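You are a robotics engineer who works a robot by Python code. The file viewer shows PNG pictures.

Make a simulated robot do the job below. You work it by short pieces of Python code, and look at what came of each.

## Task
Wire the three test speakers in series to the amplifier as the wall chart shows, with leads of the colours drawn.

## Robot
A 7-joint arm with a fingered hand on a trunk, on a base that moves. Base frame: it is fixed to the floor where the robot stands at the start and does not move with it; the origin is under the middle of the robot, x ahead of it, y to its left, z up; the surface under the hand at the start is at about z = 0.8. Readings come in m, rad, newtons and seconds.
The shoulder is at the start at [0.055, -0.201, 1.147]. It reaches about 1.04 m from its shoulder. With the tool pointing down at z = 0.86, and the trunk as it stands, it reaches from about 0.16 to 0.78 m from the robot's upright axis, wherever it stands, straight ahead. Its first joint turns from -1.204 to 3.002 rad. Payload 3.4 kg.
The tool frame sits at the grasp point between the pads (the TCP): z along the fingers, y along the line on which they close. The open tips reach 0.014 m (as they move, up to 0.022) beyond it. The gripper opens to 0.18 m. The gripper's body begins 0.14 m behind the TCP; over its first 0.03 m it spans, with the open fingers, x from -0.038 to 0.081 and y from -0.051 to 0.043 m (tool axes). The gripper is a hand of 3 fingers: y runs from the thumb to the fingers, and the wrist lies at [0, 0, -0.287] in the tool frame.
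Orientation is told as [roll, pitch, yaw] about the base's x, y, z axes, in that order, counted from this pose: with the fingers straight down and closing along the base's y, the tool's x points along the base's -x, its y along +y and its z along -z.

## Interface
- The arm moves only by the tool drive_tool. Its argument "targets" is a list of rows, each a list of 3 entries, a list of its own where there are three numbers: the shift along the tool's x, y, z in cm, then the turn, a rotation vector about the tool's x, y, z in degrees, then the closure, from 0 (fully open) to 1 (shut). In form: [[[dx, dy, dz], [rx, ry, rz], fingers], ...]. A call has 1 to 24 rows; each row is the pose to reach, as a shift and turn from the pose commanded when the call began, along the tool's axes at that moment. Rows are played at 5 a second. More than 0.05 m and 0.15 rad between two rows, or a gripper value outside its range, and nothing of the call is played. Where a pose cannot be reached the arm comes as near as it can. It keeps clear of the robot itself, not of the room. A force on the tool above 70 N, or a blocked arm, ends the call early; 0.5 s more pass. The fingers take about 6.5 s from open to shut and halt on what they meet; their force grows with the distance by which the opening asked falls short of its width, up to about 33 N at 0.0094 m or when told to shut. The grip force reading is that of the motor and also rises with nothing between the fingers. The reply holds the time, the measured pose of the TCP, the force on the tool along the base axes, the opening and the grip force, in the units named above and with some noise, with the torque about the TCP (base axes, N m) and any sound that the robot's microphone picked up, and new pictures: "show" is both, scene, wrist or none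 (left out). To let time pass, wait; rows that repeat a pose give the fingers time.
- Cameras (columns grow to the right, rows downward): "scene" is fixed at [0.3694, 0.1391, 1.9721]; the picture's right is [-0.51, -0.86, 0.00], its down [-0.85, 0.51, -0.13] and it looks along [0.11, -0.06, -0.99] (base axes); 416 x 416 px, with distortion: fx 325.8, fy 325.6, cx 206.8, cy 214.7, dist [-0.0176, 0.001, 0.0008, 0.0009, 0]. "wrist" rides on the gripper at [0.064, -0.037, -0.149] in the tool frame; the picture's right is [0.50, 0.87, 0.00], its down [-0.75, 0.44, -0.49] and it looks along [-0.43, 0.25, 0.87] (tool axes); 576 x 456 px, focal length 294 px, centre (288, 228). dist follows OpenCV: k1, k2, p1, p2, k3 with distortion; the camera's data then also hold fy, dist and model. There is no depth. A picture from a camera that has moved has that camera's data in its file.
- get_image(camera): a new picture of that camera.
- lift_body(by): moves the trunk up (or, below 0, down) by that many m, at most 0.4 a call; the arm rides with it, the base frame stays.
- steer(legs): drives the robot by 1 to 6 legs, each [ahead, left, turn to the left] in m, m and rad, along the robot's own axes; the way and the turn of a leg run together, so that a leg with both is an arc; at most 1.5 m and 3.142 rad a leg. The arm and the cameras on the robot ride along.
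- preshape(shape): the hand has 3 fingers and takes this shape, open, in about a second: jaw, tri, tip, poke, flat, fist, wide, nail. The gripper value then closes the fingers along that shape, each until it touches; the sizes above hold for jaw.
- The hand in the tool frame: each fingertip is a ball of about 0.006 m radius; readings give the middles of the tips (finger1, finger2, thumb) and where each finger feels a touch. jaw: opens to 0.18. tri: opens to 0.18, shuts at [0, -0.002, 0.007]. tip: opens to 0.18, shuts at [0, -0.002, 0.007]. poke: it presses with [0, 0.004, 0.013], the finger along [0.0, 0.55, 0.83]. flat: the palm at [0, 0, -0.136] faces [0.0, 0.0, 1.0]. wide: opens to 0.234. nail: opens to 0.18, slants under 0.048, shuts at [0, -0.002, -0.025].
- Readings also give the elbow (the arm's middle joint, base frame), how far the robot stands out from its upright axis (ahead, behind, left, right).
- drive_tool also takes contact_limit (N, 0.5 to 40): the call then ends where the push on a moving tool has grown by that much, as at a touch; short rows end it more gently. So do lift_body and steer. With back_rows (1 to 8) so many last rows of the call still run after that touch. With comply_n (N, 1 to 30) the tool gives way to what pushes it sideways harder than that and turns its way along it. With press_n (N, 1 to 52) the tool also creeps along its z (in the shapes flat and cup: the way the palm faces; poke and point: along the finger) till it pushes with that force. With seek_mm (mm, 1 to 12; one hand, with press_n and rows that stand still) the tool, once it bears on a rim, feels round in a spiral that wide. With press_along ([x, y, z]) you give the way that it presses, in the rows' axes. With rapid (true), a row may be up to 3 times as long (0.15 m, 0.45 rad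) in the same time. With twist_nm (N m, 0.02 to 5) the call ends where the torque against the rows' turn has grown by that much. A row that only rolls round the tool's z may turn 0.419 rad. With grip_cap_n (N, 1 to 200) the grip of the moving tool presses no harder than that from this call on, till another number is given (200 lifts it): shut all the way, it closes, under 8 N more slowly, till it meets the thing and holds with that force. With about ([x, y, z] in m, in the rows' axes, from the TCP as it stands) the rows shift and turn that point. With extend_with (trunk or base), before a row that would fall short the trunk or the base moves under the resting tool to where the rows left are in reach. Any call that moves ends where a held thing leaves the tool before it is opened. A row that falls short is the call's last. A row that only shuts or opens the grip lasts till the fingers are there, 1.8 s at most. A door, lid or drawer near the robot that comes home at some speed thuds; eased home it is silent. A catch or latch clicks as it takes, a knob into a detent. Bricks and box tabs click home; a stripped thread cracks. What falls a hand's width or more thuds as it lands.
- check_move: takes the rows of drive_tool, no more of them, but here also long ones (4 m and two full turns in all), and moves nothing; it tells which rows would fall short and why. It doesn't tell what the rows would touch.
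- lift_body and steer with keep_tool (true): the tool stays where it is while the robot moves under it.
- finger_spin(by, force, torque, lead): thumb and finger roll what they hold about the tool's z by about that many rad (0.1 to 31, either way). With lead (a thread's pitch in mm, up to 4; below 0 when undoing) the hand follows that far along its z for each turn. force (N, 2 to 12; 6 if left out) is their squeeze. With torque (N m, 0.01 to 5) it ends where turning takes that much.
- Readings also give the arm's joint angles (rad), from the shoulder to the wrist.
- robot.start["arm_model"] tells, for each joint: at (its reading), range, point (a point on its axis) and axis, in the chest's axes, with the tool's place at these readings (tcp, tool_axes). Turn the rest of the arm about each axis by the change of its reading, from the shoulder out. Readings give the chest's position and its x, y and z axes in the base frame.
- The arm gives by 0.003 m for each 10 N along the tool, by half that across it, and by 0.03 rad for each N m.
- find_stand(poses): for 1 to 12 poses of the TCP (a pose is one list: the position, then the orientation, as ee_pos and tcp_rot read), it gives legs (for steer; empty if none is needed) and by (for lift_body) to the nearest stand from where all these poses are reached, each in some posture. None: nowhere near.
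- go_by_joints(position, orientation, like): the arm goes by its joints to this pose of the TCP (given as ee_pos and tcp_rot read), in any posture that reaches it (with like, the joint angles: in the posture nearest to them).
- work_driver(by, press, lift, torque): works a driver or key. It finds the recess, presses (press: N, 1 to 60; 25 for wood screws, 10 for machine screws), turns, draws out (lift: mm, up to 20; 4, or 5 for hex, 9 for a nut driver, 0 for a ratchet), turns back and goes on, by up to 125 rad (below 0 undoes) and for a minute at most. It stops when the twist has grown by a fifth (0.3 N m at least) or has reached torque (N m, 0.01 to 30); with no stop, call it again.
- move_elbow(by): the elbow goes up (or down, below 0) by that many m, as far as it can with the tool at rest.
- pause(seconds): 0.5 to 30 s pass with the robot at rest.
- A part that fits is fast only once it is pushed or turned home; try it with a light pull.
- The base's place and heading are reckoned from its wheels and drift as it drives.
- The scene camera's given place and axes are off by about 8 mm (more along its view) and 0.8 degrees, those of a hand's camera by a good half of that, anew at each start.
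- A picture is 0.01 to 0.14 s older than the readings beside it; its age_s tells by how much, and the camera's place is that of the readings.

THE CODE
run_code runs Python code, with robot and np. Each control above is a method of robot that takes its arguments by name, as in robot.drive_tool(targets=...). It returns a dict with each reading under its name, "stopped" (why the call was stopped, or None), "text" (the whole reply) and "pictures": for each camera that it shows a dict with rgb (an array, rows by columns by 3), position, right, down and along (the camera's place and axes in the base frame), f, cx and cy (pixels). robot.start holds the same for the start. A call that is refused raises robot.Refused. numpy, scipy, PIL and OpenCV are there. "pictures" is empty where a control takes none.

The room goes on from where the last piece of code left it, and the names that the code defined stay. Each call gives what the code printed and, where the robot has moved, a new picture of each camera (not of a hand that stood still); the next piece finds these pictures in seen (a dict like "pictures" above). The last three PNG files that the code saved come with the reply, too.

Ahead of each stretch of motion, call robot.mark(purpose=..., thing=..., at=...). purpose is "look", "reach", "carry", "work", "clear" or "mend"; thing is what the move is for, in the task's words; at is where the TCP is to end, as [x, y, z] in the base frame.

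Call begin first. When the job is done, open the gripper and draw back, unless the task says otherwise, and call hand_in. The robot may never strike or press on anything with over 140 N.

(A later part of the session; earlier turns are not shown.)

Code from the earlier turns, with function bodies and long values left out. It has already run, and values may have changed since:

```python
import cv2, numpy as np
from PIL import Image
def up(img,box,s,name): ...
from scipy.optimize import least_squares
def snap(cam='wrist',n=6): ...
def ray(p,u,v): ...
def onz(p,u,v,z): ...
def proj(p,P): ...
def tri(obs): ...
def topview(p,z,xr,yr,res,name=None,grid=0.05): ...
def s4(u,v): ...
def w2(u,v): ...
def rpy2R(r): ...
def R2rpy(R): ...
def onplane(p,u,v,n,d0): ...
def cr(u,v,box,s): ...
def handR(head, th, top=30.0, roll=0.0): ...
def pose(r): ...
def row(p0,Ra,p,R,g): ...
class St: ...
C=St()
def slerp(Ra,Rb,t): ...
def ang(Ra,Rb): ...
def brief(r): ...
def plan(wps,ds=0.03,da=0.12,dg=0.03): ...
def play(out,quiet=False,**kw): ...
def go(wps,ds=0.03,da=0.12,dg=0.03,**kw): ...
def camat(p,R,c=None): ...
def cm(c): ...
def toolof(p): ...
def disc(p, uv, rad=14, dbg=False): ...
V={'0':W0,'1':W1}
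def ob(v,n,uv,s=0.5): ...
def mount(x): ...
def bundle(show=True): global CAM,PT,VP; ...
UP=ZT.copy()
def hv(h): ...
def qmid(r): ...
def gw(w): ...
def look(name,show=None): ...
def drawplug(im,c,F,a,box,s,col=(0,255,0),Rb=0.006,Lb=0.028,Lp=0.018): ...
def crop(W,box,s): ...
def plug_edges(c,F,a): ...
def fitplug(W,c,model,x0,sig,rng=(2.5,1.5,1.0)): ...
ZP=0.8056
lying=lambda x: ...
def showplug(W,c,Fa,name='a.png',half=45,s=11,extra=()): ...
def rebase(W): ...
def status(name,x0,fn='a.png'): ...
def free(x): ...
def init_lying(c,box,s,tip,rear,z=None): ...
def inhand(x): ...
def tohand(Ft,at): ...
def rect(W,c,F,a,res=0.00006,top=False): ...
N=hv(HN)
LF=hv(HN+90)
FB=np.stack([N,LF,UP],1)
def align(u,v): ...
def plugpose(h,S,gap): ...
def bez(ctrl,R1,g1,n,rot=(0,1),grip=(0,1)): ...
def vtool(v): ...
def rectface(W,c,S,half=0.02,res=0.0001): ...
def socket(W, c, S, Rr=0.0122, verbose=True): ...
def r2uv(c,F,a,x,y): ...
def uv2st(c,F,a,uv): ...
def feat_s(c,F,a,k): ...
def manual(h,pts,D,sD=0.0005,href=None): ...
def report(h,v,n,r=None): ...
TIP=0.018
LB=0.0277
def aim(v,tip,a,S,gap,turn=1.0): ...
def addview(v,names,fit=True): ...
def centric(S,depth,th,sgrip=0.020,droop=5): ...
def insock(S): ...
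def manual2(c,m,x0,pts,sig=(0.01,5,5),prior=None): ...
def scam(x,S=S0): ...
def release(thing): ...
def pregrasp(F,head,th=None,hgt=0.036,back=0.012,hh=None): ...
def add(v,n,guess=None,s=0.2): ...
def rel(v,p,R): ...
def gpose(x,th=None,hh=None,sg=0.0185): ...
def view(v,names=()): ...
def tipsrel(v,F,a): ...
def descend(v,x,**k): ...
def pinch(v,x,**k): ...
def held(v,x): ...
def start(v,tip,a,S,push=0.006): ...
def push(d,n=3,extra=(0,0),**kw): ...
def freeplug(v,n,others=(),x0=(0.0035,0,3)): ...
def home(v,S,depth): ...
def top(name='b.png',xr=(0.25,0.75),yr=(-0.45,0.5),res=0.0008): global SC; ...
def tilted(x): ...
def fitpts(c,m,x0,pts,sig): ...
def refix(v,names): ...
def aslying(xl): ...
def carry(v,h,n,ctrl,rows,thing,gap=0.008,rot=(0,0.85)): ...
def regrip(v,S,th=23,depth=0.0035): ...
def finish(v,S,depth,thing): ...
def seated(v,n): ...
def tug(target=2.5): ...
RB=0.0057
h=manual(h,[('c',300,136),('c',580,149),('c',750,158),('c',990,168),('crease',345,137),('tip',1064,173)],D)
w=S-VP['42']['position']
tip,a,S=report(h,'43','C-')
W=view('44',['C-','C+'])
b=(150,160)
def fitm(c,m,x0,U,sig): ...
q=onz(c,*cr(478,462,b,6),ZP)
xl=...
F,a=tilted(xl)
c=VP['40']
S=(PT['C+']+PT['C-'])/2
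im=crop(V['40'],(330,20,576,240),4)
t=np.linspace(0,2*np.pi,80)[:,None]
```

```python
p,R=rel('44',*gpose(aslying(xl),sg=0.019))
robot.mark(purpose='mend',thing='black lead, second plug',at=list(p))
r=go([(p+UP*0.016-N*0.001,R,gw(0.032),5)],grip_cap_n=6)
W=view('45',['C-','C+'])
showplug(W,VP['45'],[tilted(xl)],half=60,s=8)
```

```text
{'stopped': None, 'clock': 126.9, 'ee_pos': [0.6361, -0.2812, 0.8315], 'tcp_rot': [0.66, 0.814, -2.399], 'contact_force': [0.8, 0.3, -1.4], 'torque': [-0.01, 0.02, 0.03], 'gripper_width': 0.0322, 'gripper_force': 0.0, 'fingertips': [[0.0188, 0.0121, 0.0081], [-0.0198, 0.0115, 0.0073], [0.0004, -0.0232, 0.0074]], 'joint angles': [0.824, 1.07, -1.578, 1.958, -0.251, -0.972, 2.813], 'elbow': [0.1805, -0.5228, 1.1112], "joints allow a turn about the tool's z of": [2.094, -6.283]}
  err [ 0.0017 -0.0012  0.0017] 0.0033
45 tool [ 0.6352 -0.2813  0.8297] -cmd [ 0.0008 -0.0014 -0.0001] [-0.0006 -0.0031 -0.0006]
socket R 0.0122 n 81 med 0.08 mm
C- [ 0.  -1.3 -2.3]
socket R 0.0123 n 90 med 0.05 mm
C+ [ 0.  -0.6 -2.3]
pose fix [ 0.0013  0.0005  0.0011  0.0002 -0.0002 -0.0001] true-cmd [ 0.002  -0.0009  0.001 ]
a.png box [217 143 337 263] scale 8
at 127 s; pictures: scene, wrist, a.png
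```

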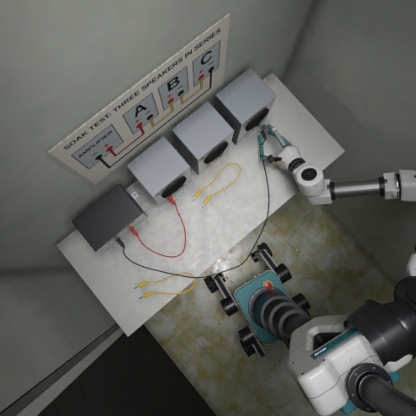

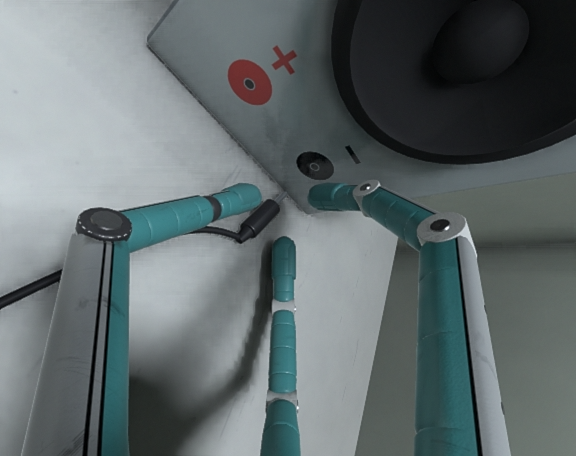

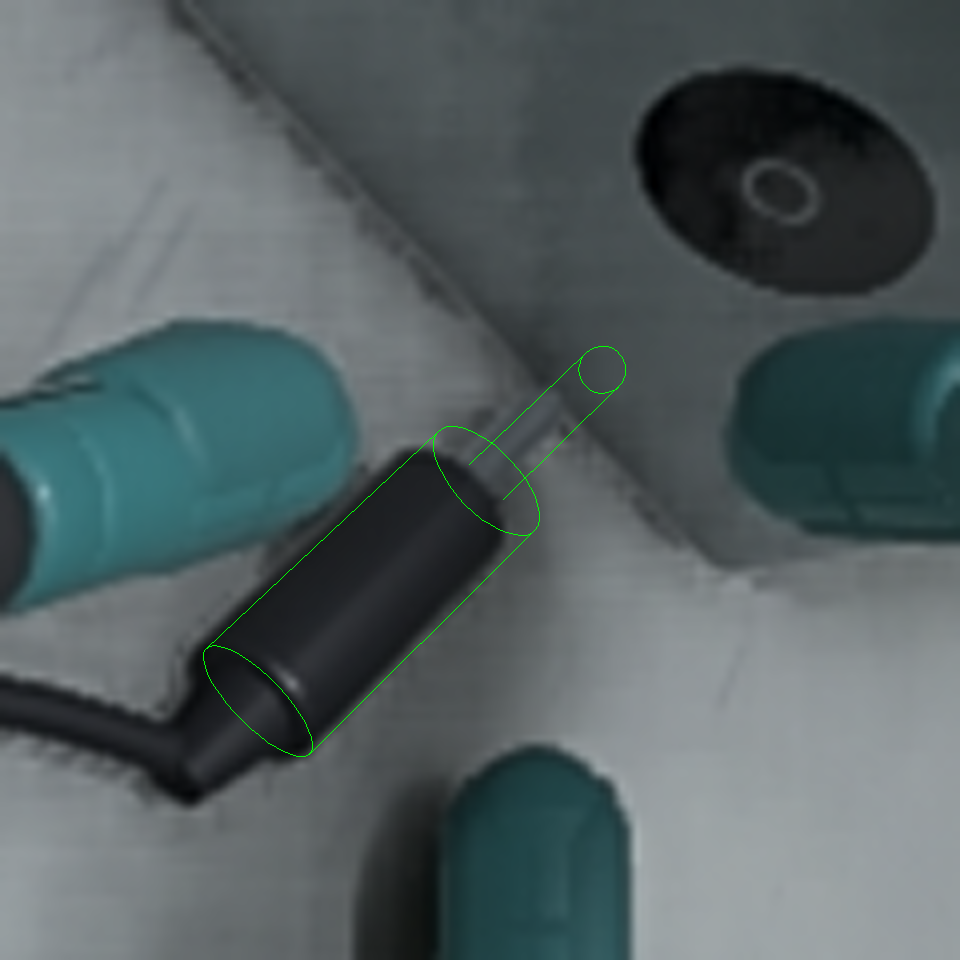

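```python
def pair(v,dev,verbose=True):
    # both sockets of one box from one view, by their 60 mm spacing
    W=V[v]; c=VP[v]; sg=1 if dev=='M' else -1
    U=[socket(W,c,PT[dev+k],Rr=0.012,verbose=False)[0] for k in '+-']
    so=least_squares(lambda P:np.concatenate([proj(c,P)-U[0],proj(c,P+sg*0.06*LF)-U[1]]),PT[dev+'+'],x_scale=.001)
    if verbose: print(v,dev,'shift',((so.x-PT[dev+'+'])@FB*1000).round(1),'res',so.fun.round(2))
    return so.x,so.x+sg*0.06*LF
for v in ('9','10','11'): pair(v,'M')
for v in ('23','24','25'): pair(v,'A')
Q=np.mean([pair(v,'C') for v in ('41','42','43','45')],0); print(Q)
PT['C+'],PT['C-']=Q
refix('45',[]); c=VP['45']; b=(217,143)
for n in ('C+','C-'): socket(W,c,PT[n],Rr=0.012)
xl=fitpts(c,tilted,[*xl[:2],-14,0],[(TIP,cr(560,402,b,8)),(0,cr(447,512,b,8)),(-LB,cr(245,710,b,8))],np.array([.02,.02,20,3]))
xl=fitplug(W,c,tilted,xl,np.array([.002,.002,3,2]))
Image.fromarray(rect(W,c,*tilted(xl))).save('a.png'); tipsrel('45',*tilted(xl))
```

```text
9 M shift [ 0.1 -0.1 -0.1] res [ 0.04 -0.02 -0.04  0.02]
10 M shift [ 0.2 -0.1 -0.2] res [ 0.04 -0.03 -0.03  0.02]
11 M shift [ 0.3 -0.1 -0.3] res [ 0.01 -0.   -0.01  0.  ]
23 A shift [ 0.4 -0.2 -0.4] res [-0.02  0.01  0.03 -0.02]
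24 A shift [-0.3  0.1  0.2] res [-0.05  0.03  0.05 -0.03]
25 A shift [ 0.1 -0.1 -0.2] res [-0.01  0.01  0.01 -0.01]
41 C shift [-1.4  0.1  1.3] res [-0.03  0.02  0.04 -0.02]
42 C shift [-1.3  0.   1.2] res [-0.06  0.04  0.07 -0.04]
43 C shift [-1.3  0.1  1.3] res [-0.04  0.03  0.05 -0.03]
45 C shift [-1.4  0.3  1.2] res [-0.03  0.02  0.04 -0.03]
[[ 0.6646 -0.2144  0.8395]
 [ 0.6747 -0.2735  0.8395]]
fix [ 0.0014  0.0003  0.0012  0.0001 -0.0002 -0.    ]
socket R 0.0120 n 90 med 0.03 mm
socket R 0.0120 n 81 med 0.09 mm
[ 0.6283 -0.2798 -8.5529  1.3953] [-0.1 -0.  -0.1  0.1  0.1 -0.1 -0.1  0.   0.3  0.5]
plugfit [ 0.6285 -0.2798 -7.5517  1.2347] sd [0.0003 0.0001 0.3671 0.6533] n [23, 10, 9, 3] res [-0.37, -0.03, -0.07, 0.17]
angle to sight 51.7
tips rel plug [[0.2, -0.2, 39.1], [-18.2, -20.0, 11.5], [-20.4, 20.1, 11.6]]
at 127 s; pictures: a.png
```

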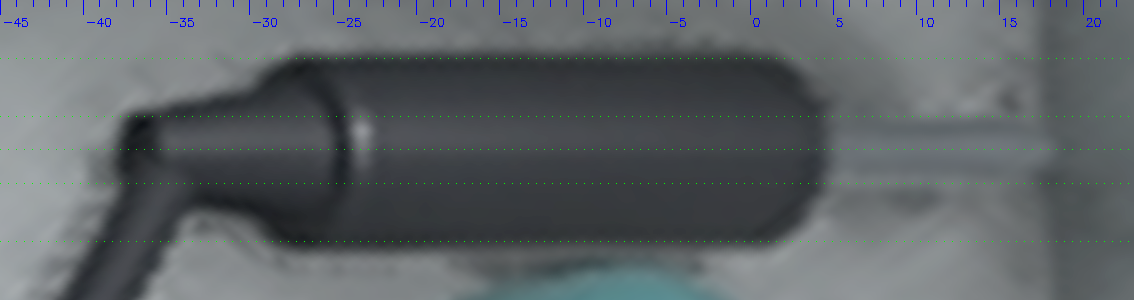

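```python
def grab(v,x,sg=0.0185,**k):
    p,R=rel(v,*gpose(x,sg=sg,**k)); w=[]
    if C.p[2]-p[2]>0.02: w.append((p+UP*0.014,R,gw(0.03),2))
    return go(w+[(p+UP*0.005,R,gw(0.026),2),(p+UP*0.0012,R,gw(0.018),2),(p,R,gw(0.011),2),(None,None,None,3)],grip_cap_n=6)
r=grab('45',aslying(xl))
W=view('46',['C-','C+'])
x=fitplug(W,VP['46'],lying,aslying(xl),np.array([.002,.002,2])); tipsrel('46',*lying(x)); h,D=held('46',x)
Image.fromarray(rect(W,CAM,*inhand(h))).save('a.png')
```

```text
{'stopped': None, 'clock': 129.3, 'ee_pos': [0.6326, -0.2805, 0.8165], 'tcp_rot': [0.657, 0.812, -2.454], 'contact_force': [0.3, 0.2, 0.5], 'mean force': [0.37, -0.14, 1.17], 'torque': [0.01, 0.0, 0.02], 'gripper_width': 0.0137, 'gripper_force': 4.6, 'fingertips': [[0.0053, 0.0032, 0.005], [-0.0089, 0.0068, 0.0061], [0.0005, -0.0114, 0.0066]], 'touch': [[0.0007, 0.0002, 0.008], [-0.0085, 0.0022, 0.0071], [-0.0031, -0.0089, 0.0082]], 'joint angles': [0.681, 1.016, -1.426, 1.934, -0.265, -1.028, 2.77], 'elbow': [0.1719, -0.5093, 1.0773], "joints allow a turn about the tool's z of": [1.92, -6.283]}
  err [-0.0007 -0.0009  0.0027] 0.0049
46 tool [ 0.6332 -0.2805  0.8153] -cmd [-0.0001 -0.0009  0.0015] [-0.001  -0.0052  0.0014]
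socket R 0.0122 n 77 med 0.05 mm
C- [-0.  -0.5 -1.2]
socket R 0.0122 n 90 med 0.02 mm
C+ [-0.   0.2 -1.2]
pose fix [ 0.0012 -0.0003  0.0003  0.0002  0.0001  0.    ] true-cmd [ 0.0011 -0.0012  0.0018]
plugfit [ 0.6566 -0.2838 -6.9198] sd [0.0001 0.0001 0.6157] n [3, 12, 5, 3] res [0.01, -0.29, 0.02, -0.11]
tips rel plug [[-14.9, 0.1, 12.5], [-19.7, -10.0, 3.1], [-19.6, 10.4, 2.0]]
h [ 0.0038  0.0001  0.0243 32.8936 -0.5144] D 0.17983006713457955
angle to sight 49.1
at 129 s; pictures: scene, wrist, a.png
```

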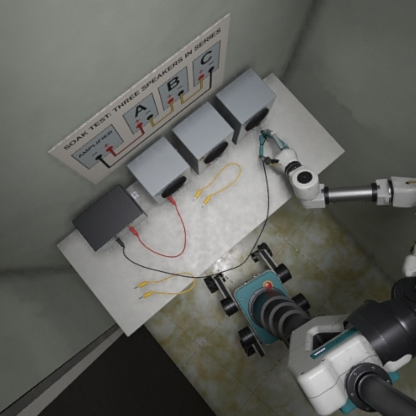

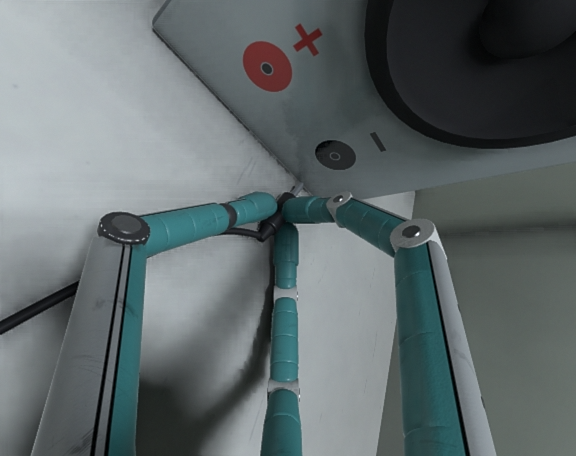

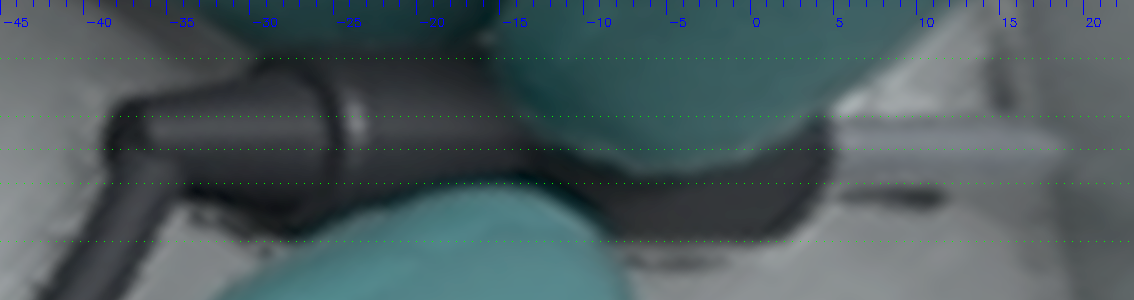

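```python
pair('46','C')
D=0.1785; h[2]-=0.0012; h[3]+=2
r=carry('46',h,'C-',lambda p0,p1:[p0-N*0.008+UP*0.01,p1-N*0.006],6,'black lead, second plug to speaker C -',gap=0.007)
W=view('47',['C-','C+']); pair('47','C'); report(h,'47','C-')
Image.fromarray(rect(W,CAM,*inhand(h))).save('a.png')
```

```text
46 C shift [-0.2  0.1  0.1] res [-0.01  0.01  0.01 -0.01]
every row is in reach
fingertips at the last pose, as now bent (base frame): [[0.635, -0.279, 0.851], [0.632, -0.29, 0.842], [0.628, -0.27, 0.841]]
{'stopped': None, 'clock': 131.5, 'ee_pos': [0.6282, -0.2802, 0.8492], 'tcp_rot': [0.615, 0.787, -2.201], 'contact_force': [0.2, 1.0, -0.9], 'torque': [-0.01, -0.03, 0.01], 'gripper_width': 0.0117, 'gripper_force': 3.1, 'fingertips': [[0.0046, 0.0025, 0.0058], [-0.011, 0.0053, 0.007], [-0.0005, -0.0121, 0.0069]], 'touch': [None, [-0.0091, 0.0015, 0.0072], [-0.0032, -0.0094, 0.0065]], 'joint angles': [0.745, 1.194, -1.424, 1.997, -0.148, -0.672, 2.574], 'elbow': [0.1459, -0.5449, 1.1344], "joints allow a turn about the tool's z of": [2.618, -6.283]}
  err [-0.     -0.0004  0.0014] 0.0036
47 tool [ 0.6274 -0.2796  0.8481] -cmd [-0.0008  0.0002  0.0004] [0.0011 0.0005 0.0005]
socket R 0.0121 n 87 med 0.07 mm
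C- [ 0.   0.5 -1.7]
socket R 0.0121 n 90 med 0.05 mm
C+ [-0.   1.  -1.7]
pose fix [ 0.0013 -0.0008  0.0006  0.0001 -0.0002 -0.0004] true-cmd [ 0.0005 -0.0007  0.001 ]
47 C shift [-0.3  0.1  0.2] res [-0.02  0.01  0.02 -0.01]
socket R 0.0120 n 87 med 0.07 mm
tip-socket (in,left,up) mm [-7.5  0.6 -1. ] axis yaw,pitch [-0.1 -0.3]
fingers rel plug [[-13.3, 0.4, 11.1], [-19.3, -9.8, 0.5], [-19.0, 10.5, 0.8]]
angle to sight 50.9
at 132 s; pictures: scene, wrist, a.png
```

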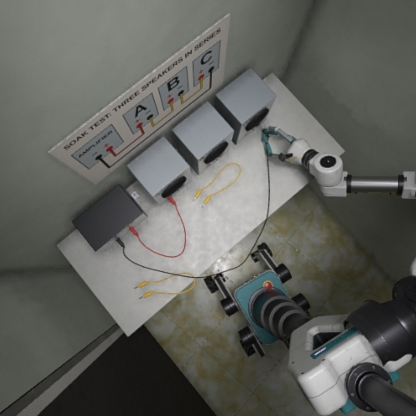

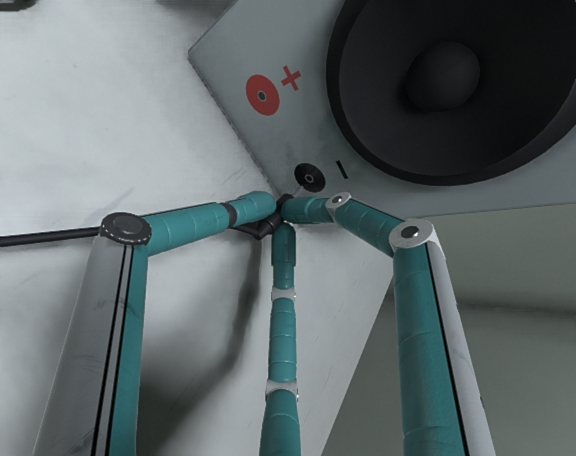

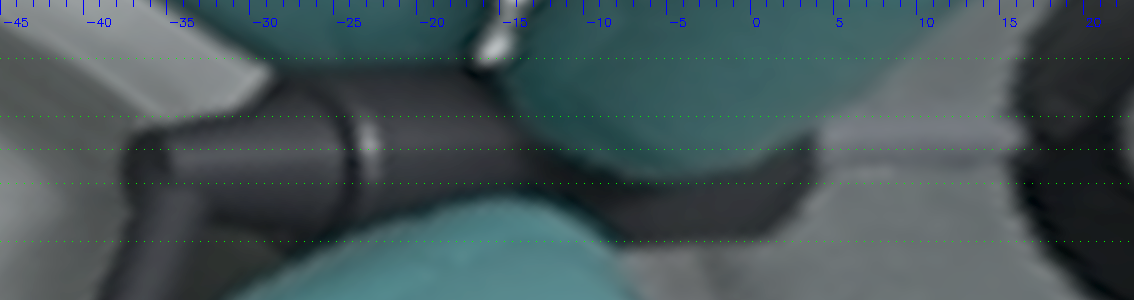

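```python
PT['C+'],PT['C-']=pair('47','C')
h=manual(h,[('c',150,171),('c',290,167),('c',490,160),('c',640,151),('c',750,145),('c',900,139),('crease',353,165),('boot',168,168),('front',820,143),('tip',1032,134)],D)
tip,a,S=report(h,'47','C-')
p1,R1=aim('47',tip,a,S,0.0018)
robot.mark(purpose='work',thing='black plug into speaker C -',at=list(p1+N*0.02))
r=go([(p1,R1,None,3)])
W=view('48',['C-','C+']); report(h,'48','C-')
Image.fromarray(np.vstack([rect(V[v],CAM,*inhand(h)) for v in ('47','48')])).save('a.png')
```

```text
47 C shift [-0.3  0.1  0.2] res [-0.02  0.01  0.02 -0.01]
h [ 0.0036  0.0004  0.0229 33.8207  2.8038] res [-0.5  0.2  0.7  0.  -0.3 -0.1  0.6  0.1 -1.2  0.6  0.2 -0.2  0.6]
socket R 0.0120 n 87 med 0.07 mm
tip-socket (in,left,up) mm [-7.5 -0.9 -1.6] axis yaw,pitch [-3.4 -1.4]
fingers rel plug [[-13.3, -0.5, 10.9], [-18.5, -10.6, -0.2], [-19.4, 9.7, 0.9]]
{'stopped': None, 'clock': 132.6, 'ee_pos': [0.635, -0.2813, 0.8493], 'tcp_rot': [0.637, 0.803, -2.124], 'contact_force': [0.4, 0.2, 0.2], 'torque': [0.0, 0.0, -0.01], 'gripper_width': 0.0125, 'gripper_force': 6.0, 'fingertips': [[0.0026, 0.0022, 0.005], [-0.01, 0.0052, 0.0061], [0.0, -0.0117, 0.0059]], 'touch': [[0.0008, 0.0001, 0.0085], [-0.0081, 0.0016, 0.0083], [-0.0031, -0.0091, 0.0071]], 'joint angles': [0.733, 1.204, -1.408, 1.953, -0.187, -0.567, 2.573], 'elbow': [0.142, -0.547, 1.1349], "joints allow a turn about the tool's z of": [2.793, -6.283]}
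  err [ 0.0012 -0.001   0.0008] 0.0034
48 tool [ 0.6338 -0.2816  0.8481] -cmd [-0.     -0.0012 -0.0004] [ 0.0016  0.0022 -0.0009]
socket R 0.0121 n 66 med 0.07 mm
C- [-0.  -0.7 -2.7]
socket R 0.0122 n 90 med 0.04 mm
C+ [ 0.  -0.  -2.6]
pose fix [ 0.0015  0.0003  0.0013  0.0002 -0.0004 -0.0001] true-cmd [ 0.0014 -0.001   0.0009]
socket R 0.0120 n 67 med 0.10 mm
tip-socket (in,left,up) mm [-1.  -0.4 -0. ] axis yaw,pitch [-0.1 -0.1]
fingers rel plug [[-14.9, -1.3, 9.7], [-18.8, -10.1, 1.0], [-19.8, 9.5, 1.9]]
angle to sight 48.6
angle to sight 48.6
at 133 s; pictures: scene, wrist, a.png
```

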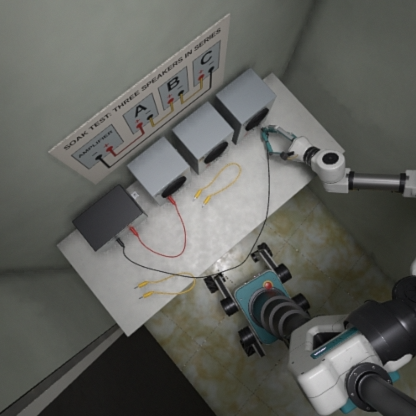

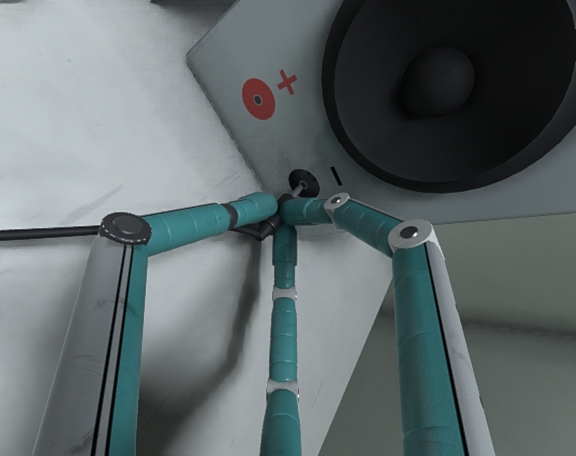

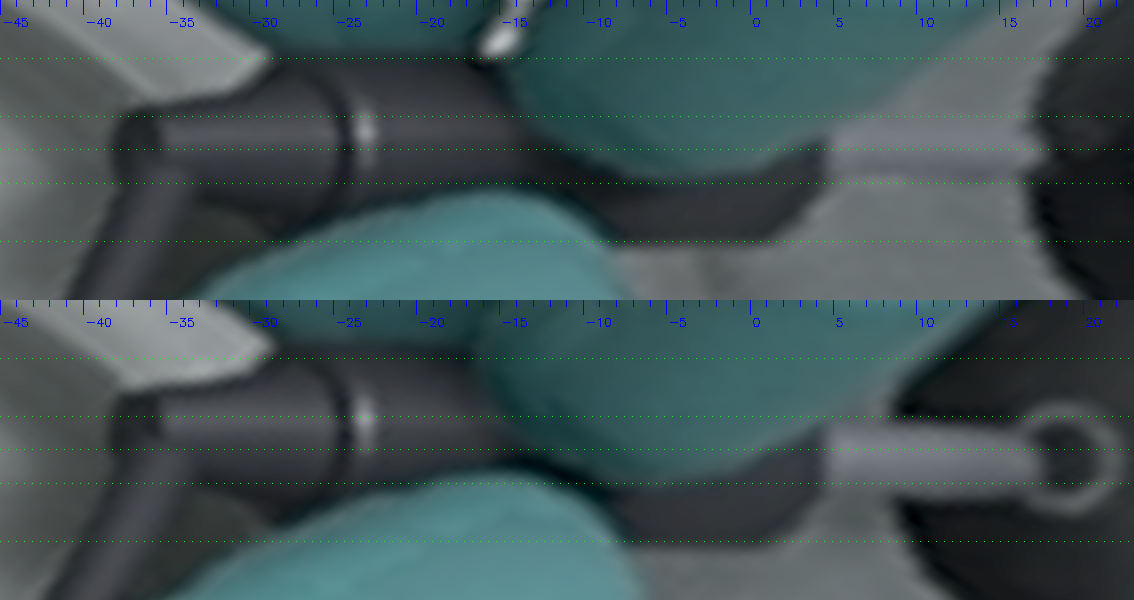

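```python
h=manual(h,[('c',140,137),('c',290,141),('c',650,151),('c',750,153),('c',950,161),('crease',345,141),('tip',1042,163)],D+0.0005)
tip,a,S=report(h,'48','C-')
def start(v,tip,a,S,push=0.0052):
    e=(S-tip)@N; g=min(0.001,e); p1,R1=aim(v,tip,a,S,g,0); print('corr',((p1-C.p)@FB*1000).round(1))
    r=go([(p1,R1,None,1),(p1+N*(g+push),None,None,4)],quiet=True)
    print(r['stopped'],'force',np.array(r['contact_force'])@FB,'grip',r['gripper_force'],r['gripper_width'],r.get('heard'),r['elbow']); return r
r=start('48',tip,a,S)
W=view('49',['C-','C+']); tip,a,S=report(h,'49','C-')
Image.fromarray(np.vstack([rect(W,CAM,*inhand(h)),rect(W,VP['49'],*insock(S)([0.0035,0,0]))])).save('a.png')
```

```text
h [ 0.0032  0.0004  0.0233 32.7543  1.5017] res [ 0.1  0.  -0.1 -0.4  0.3  0.  -0.   0.  -0.2 -0.2]
socket R 0.0120 n 67 med 0.10 mm
tip-socket (in,left,up) mm [-0.8 -0.  -0.9] axis yaw,pitch [ 1.2 -1.1]
fingers rel plug [[-15.3, -0.8, 10.0], [-19.2, -9.6, 1.4], [-19.8, 10.0, 2.0]]
corr [-0.   0.   0.9]
None force [-1.2983  0.1205 -0.3   ] grip 3.4 0.0111 None [0.1438, -0.5503, 1.1313]
49 tool [ 0.6395 -0.2802  0.8513] -cmd [-0.0003 -0.0009  0.002 ] [0.0018 0.001  0.0006]
socket R 0.0120 n 57 med 0.09 mm
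C- [-0.   0.   0.2]
socket R 0.0120 n 90 med 0.04 mm
C+ [ 0.  -0.   0.1]
pose fix [-0.      0.     -0.0001  0.0002  0.0001 -0.0002] true-cmd [-0.0003 -0.0009  0.0019]
socket R 0.0120 n 57 med 0.09 mm
tip-socket (in,left,up) mm [3.5 0.4 0.9] axis yaw,pitch [ 1.3 -1.1]
fingers rel plug [[-14.5, -0.8, 11.4], [-18.3, -10.5, 0.8], [-19.0, 11.0, 0.5]]
angle to sight 48.3
angle to sight 48.9
at 134 s; pictures: scene, wrist, a.png
```

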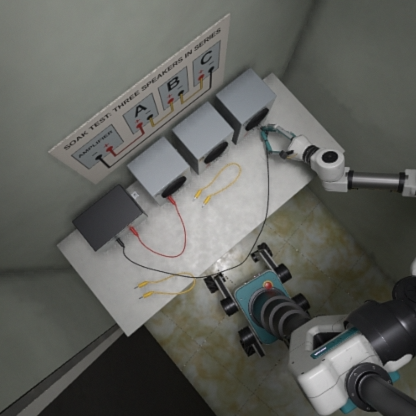

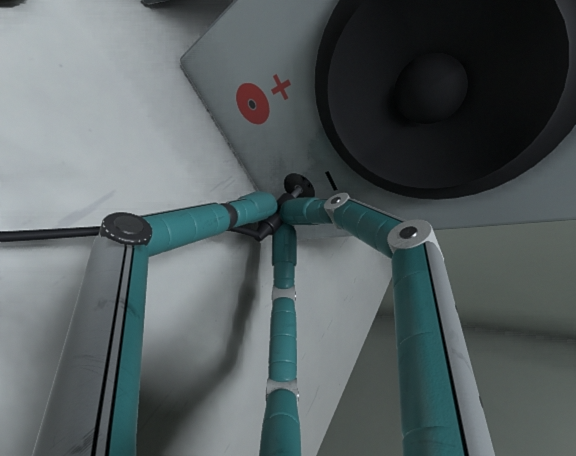

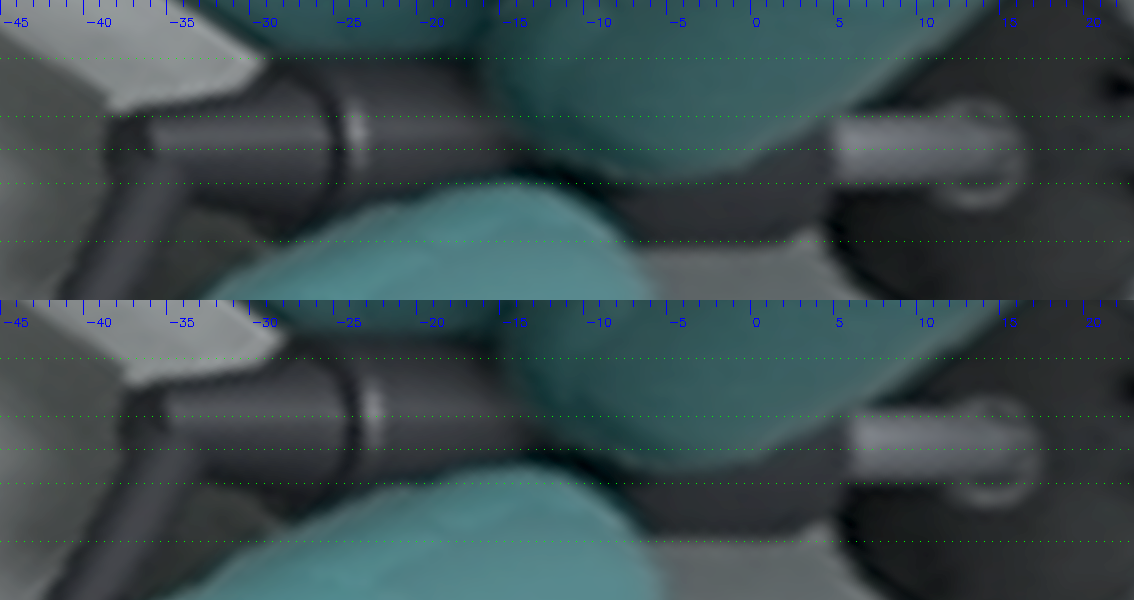

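```python
r=go([(C.p+N*0.0025-UP*0.001,None,None,2)],quiet=True); print(r['stopped'],np.array(r['contact_force'])@FB,r['gripper_force'],r['gripper_width'])
W=view('50',['C-','C+']); tip,a,S=report(h,'50','C-')
Image.fromarray(np.vstack([rect(W,CAM,*inhand(h)),rect(W,VP['50'],*insock(S)([0.0035,0,0]))])).save('a.png')
```

```text
None [-2.2814  0.8972  0.4   ] 2.5 0.0119
50 tool [ 0.6388 -0.2797  0.8491] -cmd [-0.0035 -0.0009  0.0007] [0.0036 0.0031 0.0008]
socket R 0.0122 n 55 med 0.07 mm
C- [-0.  -0.7 -3.4]
socket R 0.0122 n 90 med 0.07 mm
C+ [-0.   0.3 -3.3]
pose fix [ 0.0021  0.      0.0013  0.0001 -0.0004 -0.0001] true-cmd [-0.0013 -0.0008  0.0021]
socket R 0.0120 n 54 med 0.05 mm
tip-socket (in,left,up) mm [5.  0.8 0.2] axis yaw,pitch [ 1.3 -1.2]
fingers rel plug [[-14.5, -0.8, 11.4], [-18.3, -10.5, 0.8], [-19.0, 11.0, 0.5]]
angle to sight 48.3
angle to sight 49.2
at 135 s; pictures: scene, wrist, a.png
```

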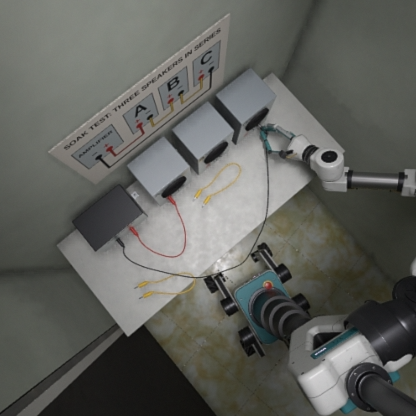

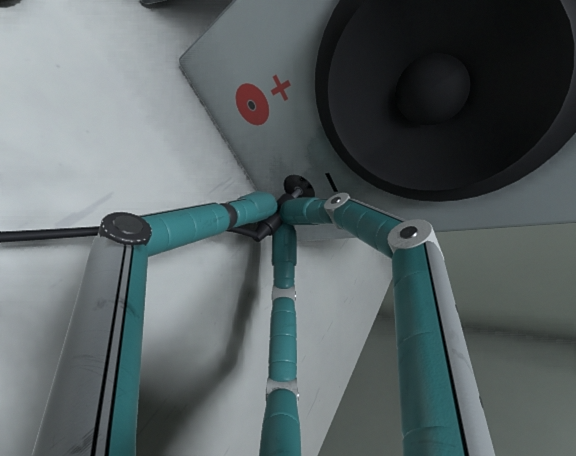

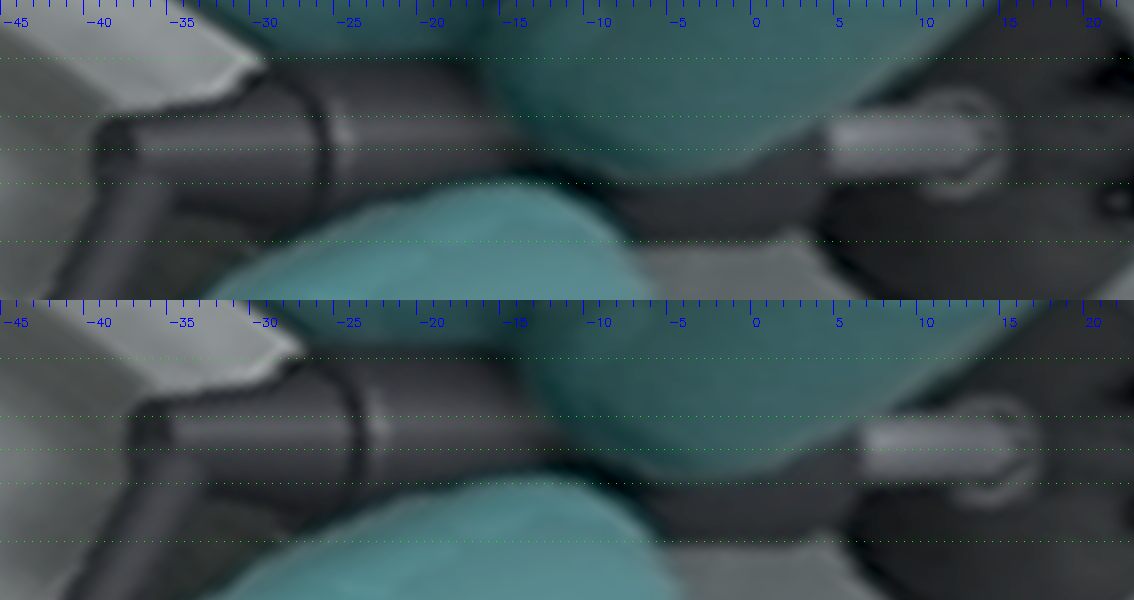

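```python
r=regrip('49',S,25,0.0048)
S,xs=freeplug('51','C-',['C+'],x0=(0.0048,0,3))
```

```text
None [0.1176, -0.5334, 1.0852] [0.428, 1.117, -1.134, 1.845, -0.593, -0.55, 2.817] None
51 tool [ 0.6358 -0.2792  0.8399] -cmd [-0.001  -0.      0.0003] [ 0.0023 -0.0021  0.0019]
socket R 0.0120 n 48 med 0.05 mm
C- [-0.   0.4 -1.1]
socket R 0.0121 n 90 med 0.03 mm
C+ [ 0.   0.8 -0.8]
pose fix [ 0.0008 -0.0006  0.0005 -0.0007 -0.0003  0.0003] true-cmd [-0.0002 -0.0007  0.0009]
socket R 0.0119 n 48 med 0.05 mm
plugfit [ 0.0012 -5.2585 -4.292 ] sd [0.0005 0.4939 0.8303] n [22, 4, 6, 3] res [0.01, 0.46, -0.09, 0.03]
tips rel plug [[-9.0, -2.4, 12.1], [-16.7, -19.5, -12.8], [-19.1, 12.4, -13.0]]
angle to sight 34.1
at 138 s; pictures: scene, wrist, a.png, b.png
```

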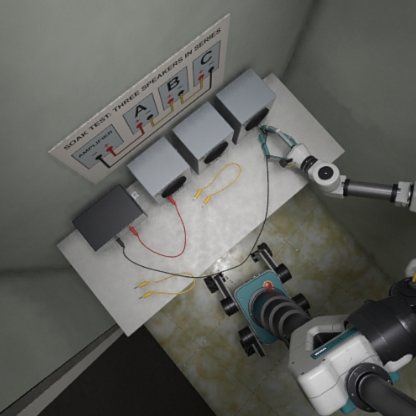

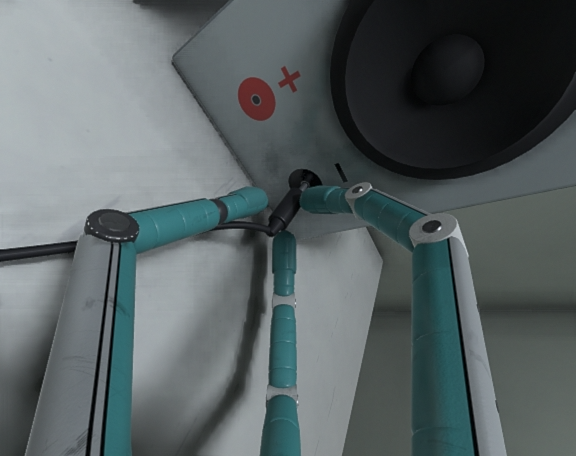

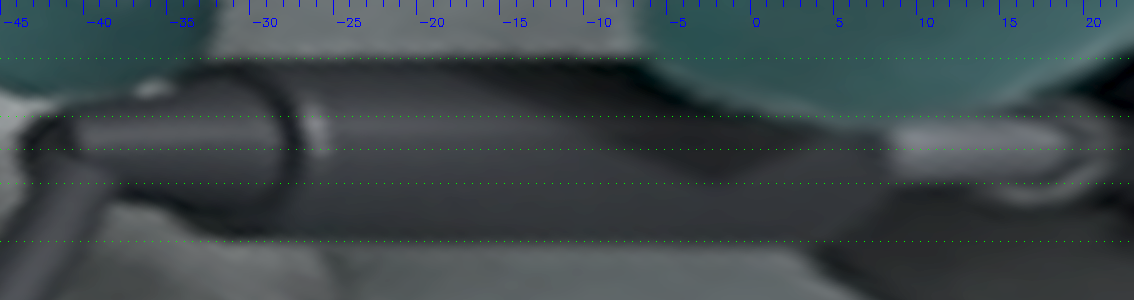

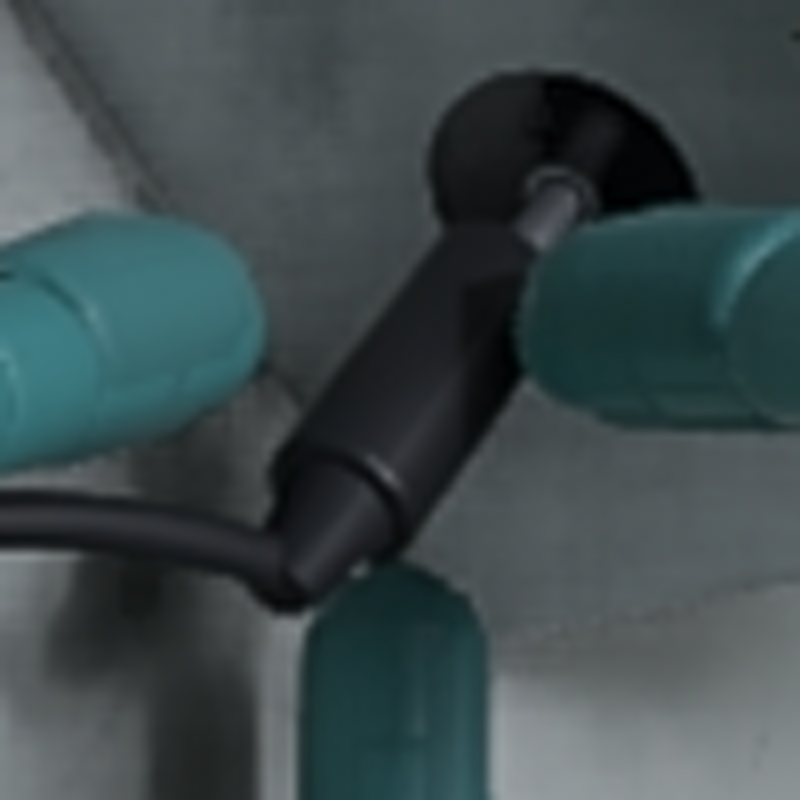

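```python
ok=finish('51',S,0.0042,'black plug in speaker C -')
W=seated('52','C-')
```

```text
grip centre [-32.    0.2  -2.1]
force [ 0.4414 -0.2073  0.96  ] grip 9.8 [[0.008, 0.0052, 0.0056], [-0.0097, 0.0057, 0.0064], [0.0003, -0.0115, 0.0059]] [[0.0053, 0.0027, 0.008], [-0.006, 0.0026, 0.0047], [-0.0011, -0.0071, 0.0054]]
None force [-12.9587  -0.5545   4.15  ] grip 14.4 0.0154 heard snap elbow [0.1128, -0.523, 1.0565]
pull [ 4.2778 -0.3761  1.31  ] None
{'stopped': None, 'clock': 147.9, 'ee_pos': [0.6254, -0.2816, 0.878], 'tcp_rot': [0.822, 0.902, -2.031], 'contact_force': [-0.2, 0.1, -0.3], 'torque': [-0.01, 0.0, 0.0], 'gripper_width': 0.0349, 'gripper_force': 0.0, 'fingertips': [[0.0212, 0.0126, 0.0064], [-0.021, 0.012, 0.0073], [-0.0002, -0.0243, 0.0086]], 'joint angles': [0.29, 1.141, -0.944, 1.974, -0.445, -0.583, 2.623], 'elbow': [0.0942, -0.5405, 1.0865], "joints allow a turn about the tool's z of": [2.793, -6.283]}
  err [-0.0004 -0.0003  0.0011] 0.002
52 tool [ 0.6241 -0.2826  0.8775] -cmd [-0.0017 -0.0014  0.0005] [ 0.0017 -0.0028  0.0023]
socket R 0.0121 n 69 med 0.08 mm
C- [-0.  -1.2 -0.8]
pose fix [ 0.0004  0.0009  0.0003  0.0002 -0.0002  0.0003] true-cmd [-0.0012 -0.0004  0.0008]
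angle to sight 42.4
at 148 s; pictures: scene, wrist, a.png, b.png
```

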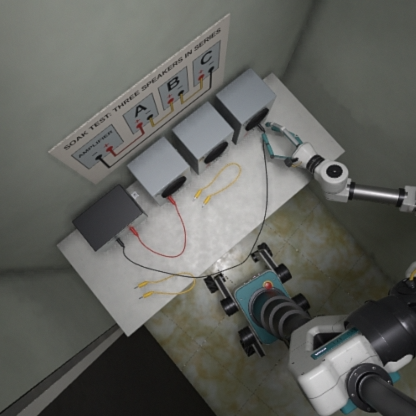

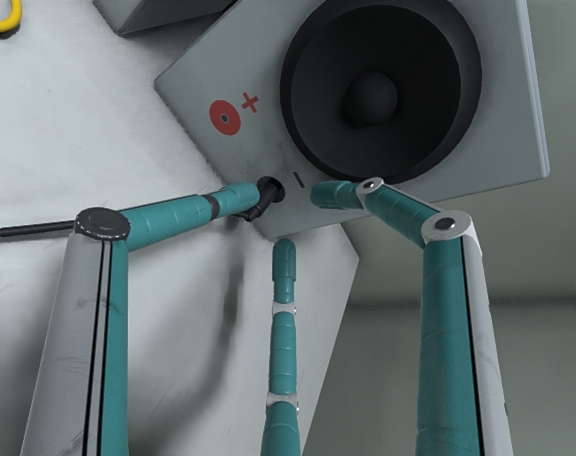

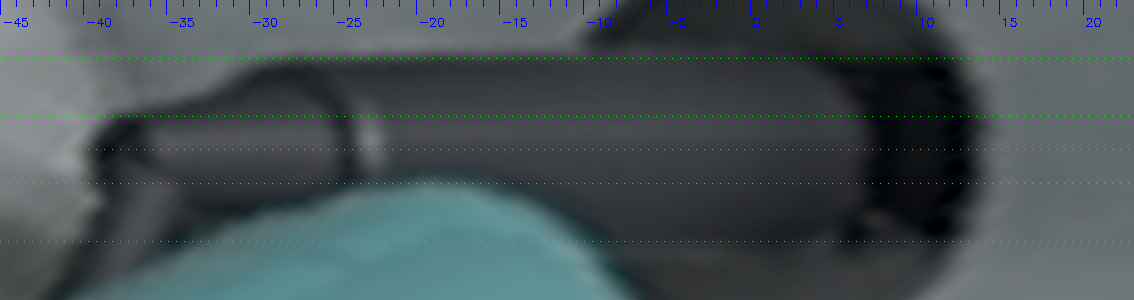

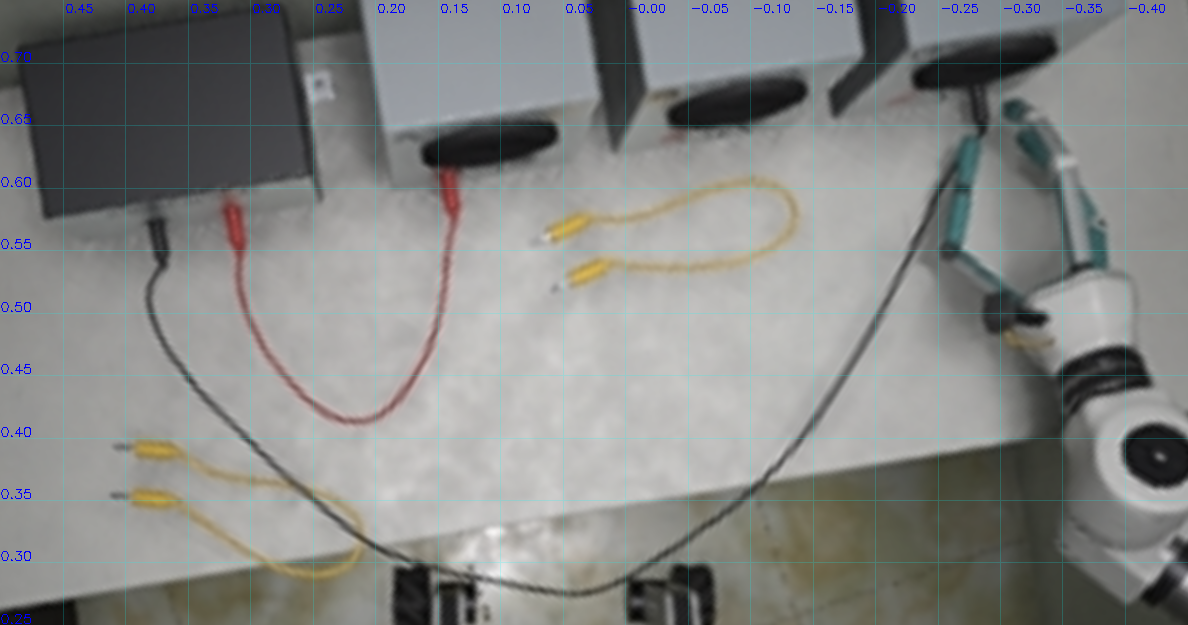

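```python
RB=0.006
c=VP['1']; b=(100,165)
xy1=fitplug(V['1'],c,lying,init_lying(c,b,6,(352,787),(213,963)),np.array([.003,.003,3]))
xy2=fitplug(V['1'],c,lying,init_lying(c,b,6,(502,857),(375,1018)),np.array([.003,.003,3]))
def facegap(p): return -(np.asarray(p)-PT['B+'])@N
p,R=rel('52',*gpose(xy1,th=41,hh=99))
robot.mark(purpose='reach',thing='first yellow lead, first plug',at=list(p))
ph=p+UP*0.028-N*0.003
out=bez([C.p-N*0.06+LF*0.05+UP*0.015,ph-N*0.03-LF*0.05+UP*0.05,ph],R,gw(0.032),18,rot=(0.03,0.95))
print([round(float(facegap(o[0]-o[1][:,2]*0.287)),3) for o in out])
t=robot.check_move(targets=[row(C.p,C.R,*o) for o in out])['text']; assert t.startswith('every'),t
r=play(out)
W=view('53'); print([(n,proj(VP['53'],PT[n])) for n in ('A+','A-','M+','M-')])
showplug(W,VP['53'],[lying(xy1),lying(xy2)],half=60,s=8); top('b.png',(0.35,0.8),(-0.45,0.15),0.0006)
```

```text
plugfit [  0.5259   0.0408 116.6516] sd [0.0001 0.0001 0.3792] n [26, 6, 6, 3] res [-0.02, 0.03, -0.06, 0.25]
plugfit [  0.5628   0.0584 112.4802] sd [0.0002 0.0002 0.6216] n [26, 6, 6, 2] res [-0.11, 0.35, -0.19, 0.57]
[0.314, 0.318, 0.321, 0.322, 0.32, 0.315, 0.306, 0.293, 0.278, 0.259, 0.237, 0.214, 0.189, 0.165, 0.141, 0.118, 0.098, 0.093]
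{'stopped': None, 'clock': 152.1, 'ee_pos': [0.5337, 0.0234, 0.8429], 'tcp_rot': [0.515, 0.709, -0.699], 'contact_force': [-0.7, 0.5, 0.2], 'torque': [0.02, 0.02, 0.01], 'gripper_width': 0.0315, 'gripper_force': 0.1, 'fingertips': [[0.0191, 0.0112, 0.0065], [-0.0196, 0.012, 0.007], [-0.0003, -0.0225, 0.0073]], 'joint angles': [1.59, 0.62, -2.33, 1.503, -0.19, 0.623, 2.26], 'elbow': [0.3583, -0.4042, 1.2329], "joints allow a turn about the tool's z of": [1.047, -5.76]}
  err [0.0011 0.0001 0.0006] 0.0048
53 tool [0.5323 0.0232 0.843 ] -cmd [-0.0003 -0.0002  0.0007] [-0.002   0.0034 -0.0015]
pose fix [0. 0. 0. 0. 0. 0.] true-cmd [-0.0003 -0.0002  0.0007]
[('A+', array([400.831 , 219.0217])), ('A-', array([371.6281, 268.7788])), ('M+', array([456.6711, 124.4118])), ('M-', array([470.5457, 100.7667]))]
a.png box [202 139 322 259] scale 8
at 152 s; pictures: scene, wrist, a.png, b.png
```

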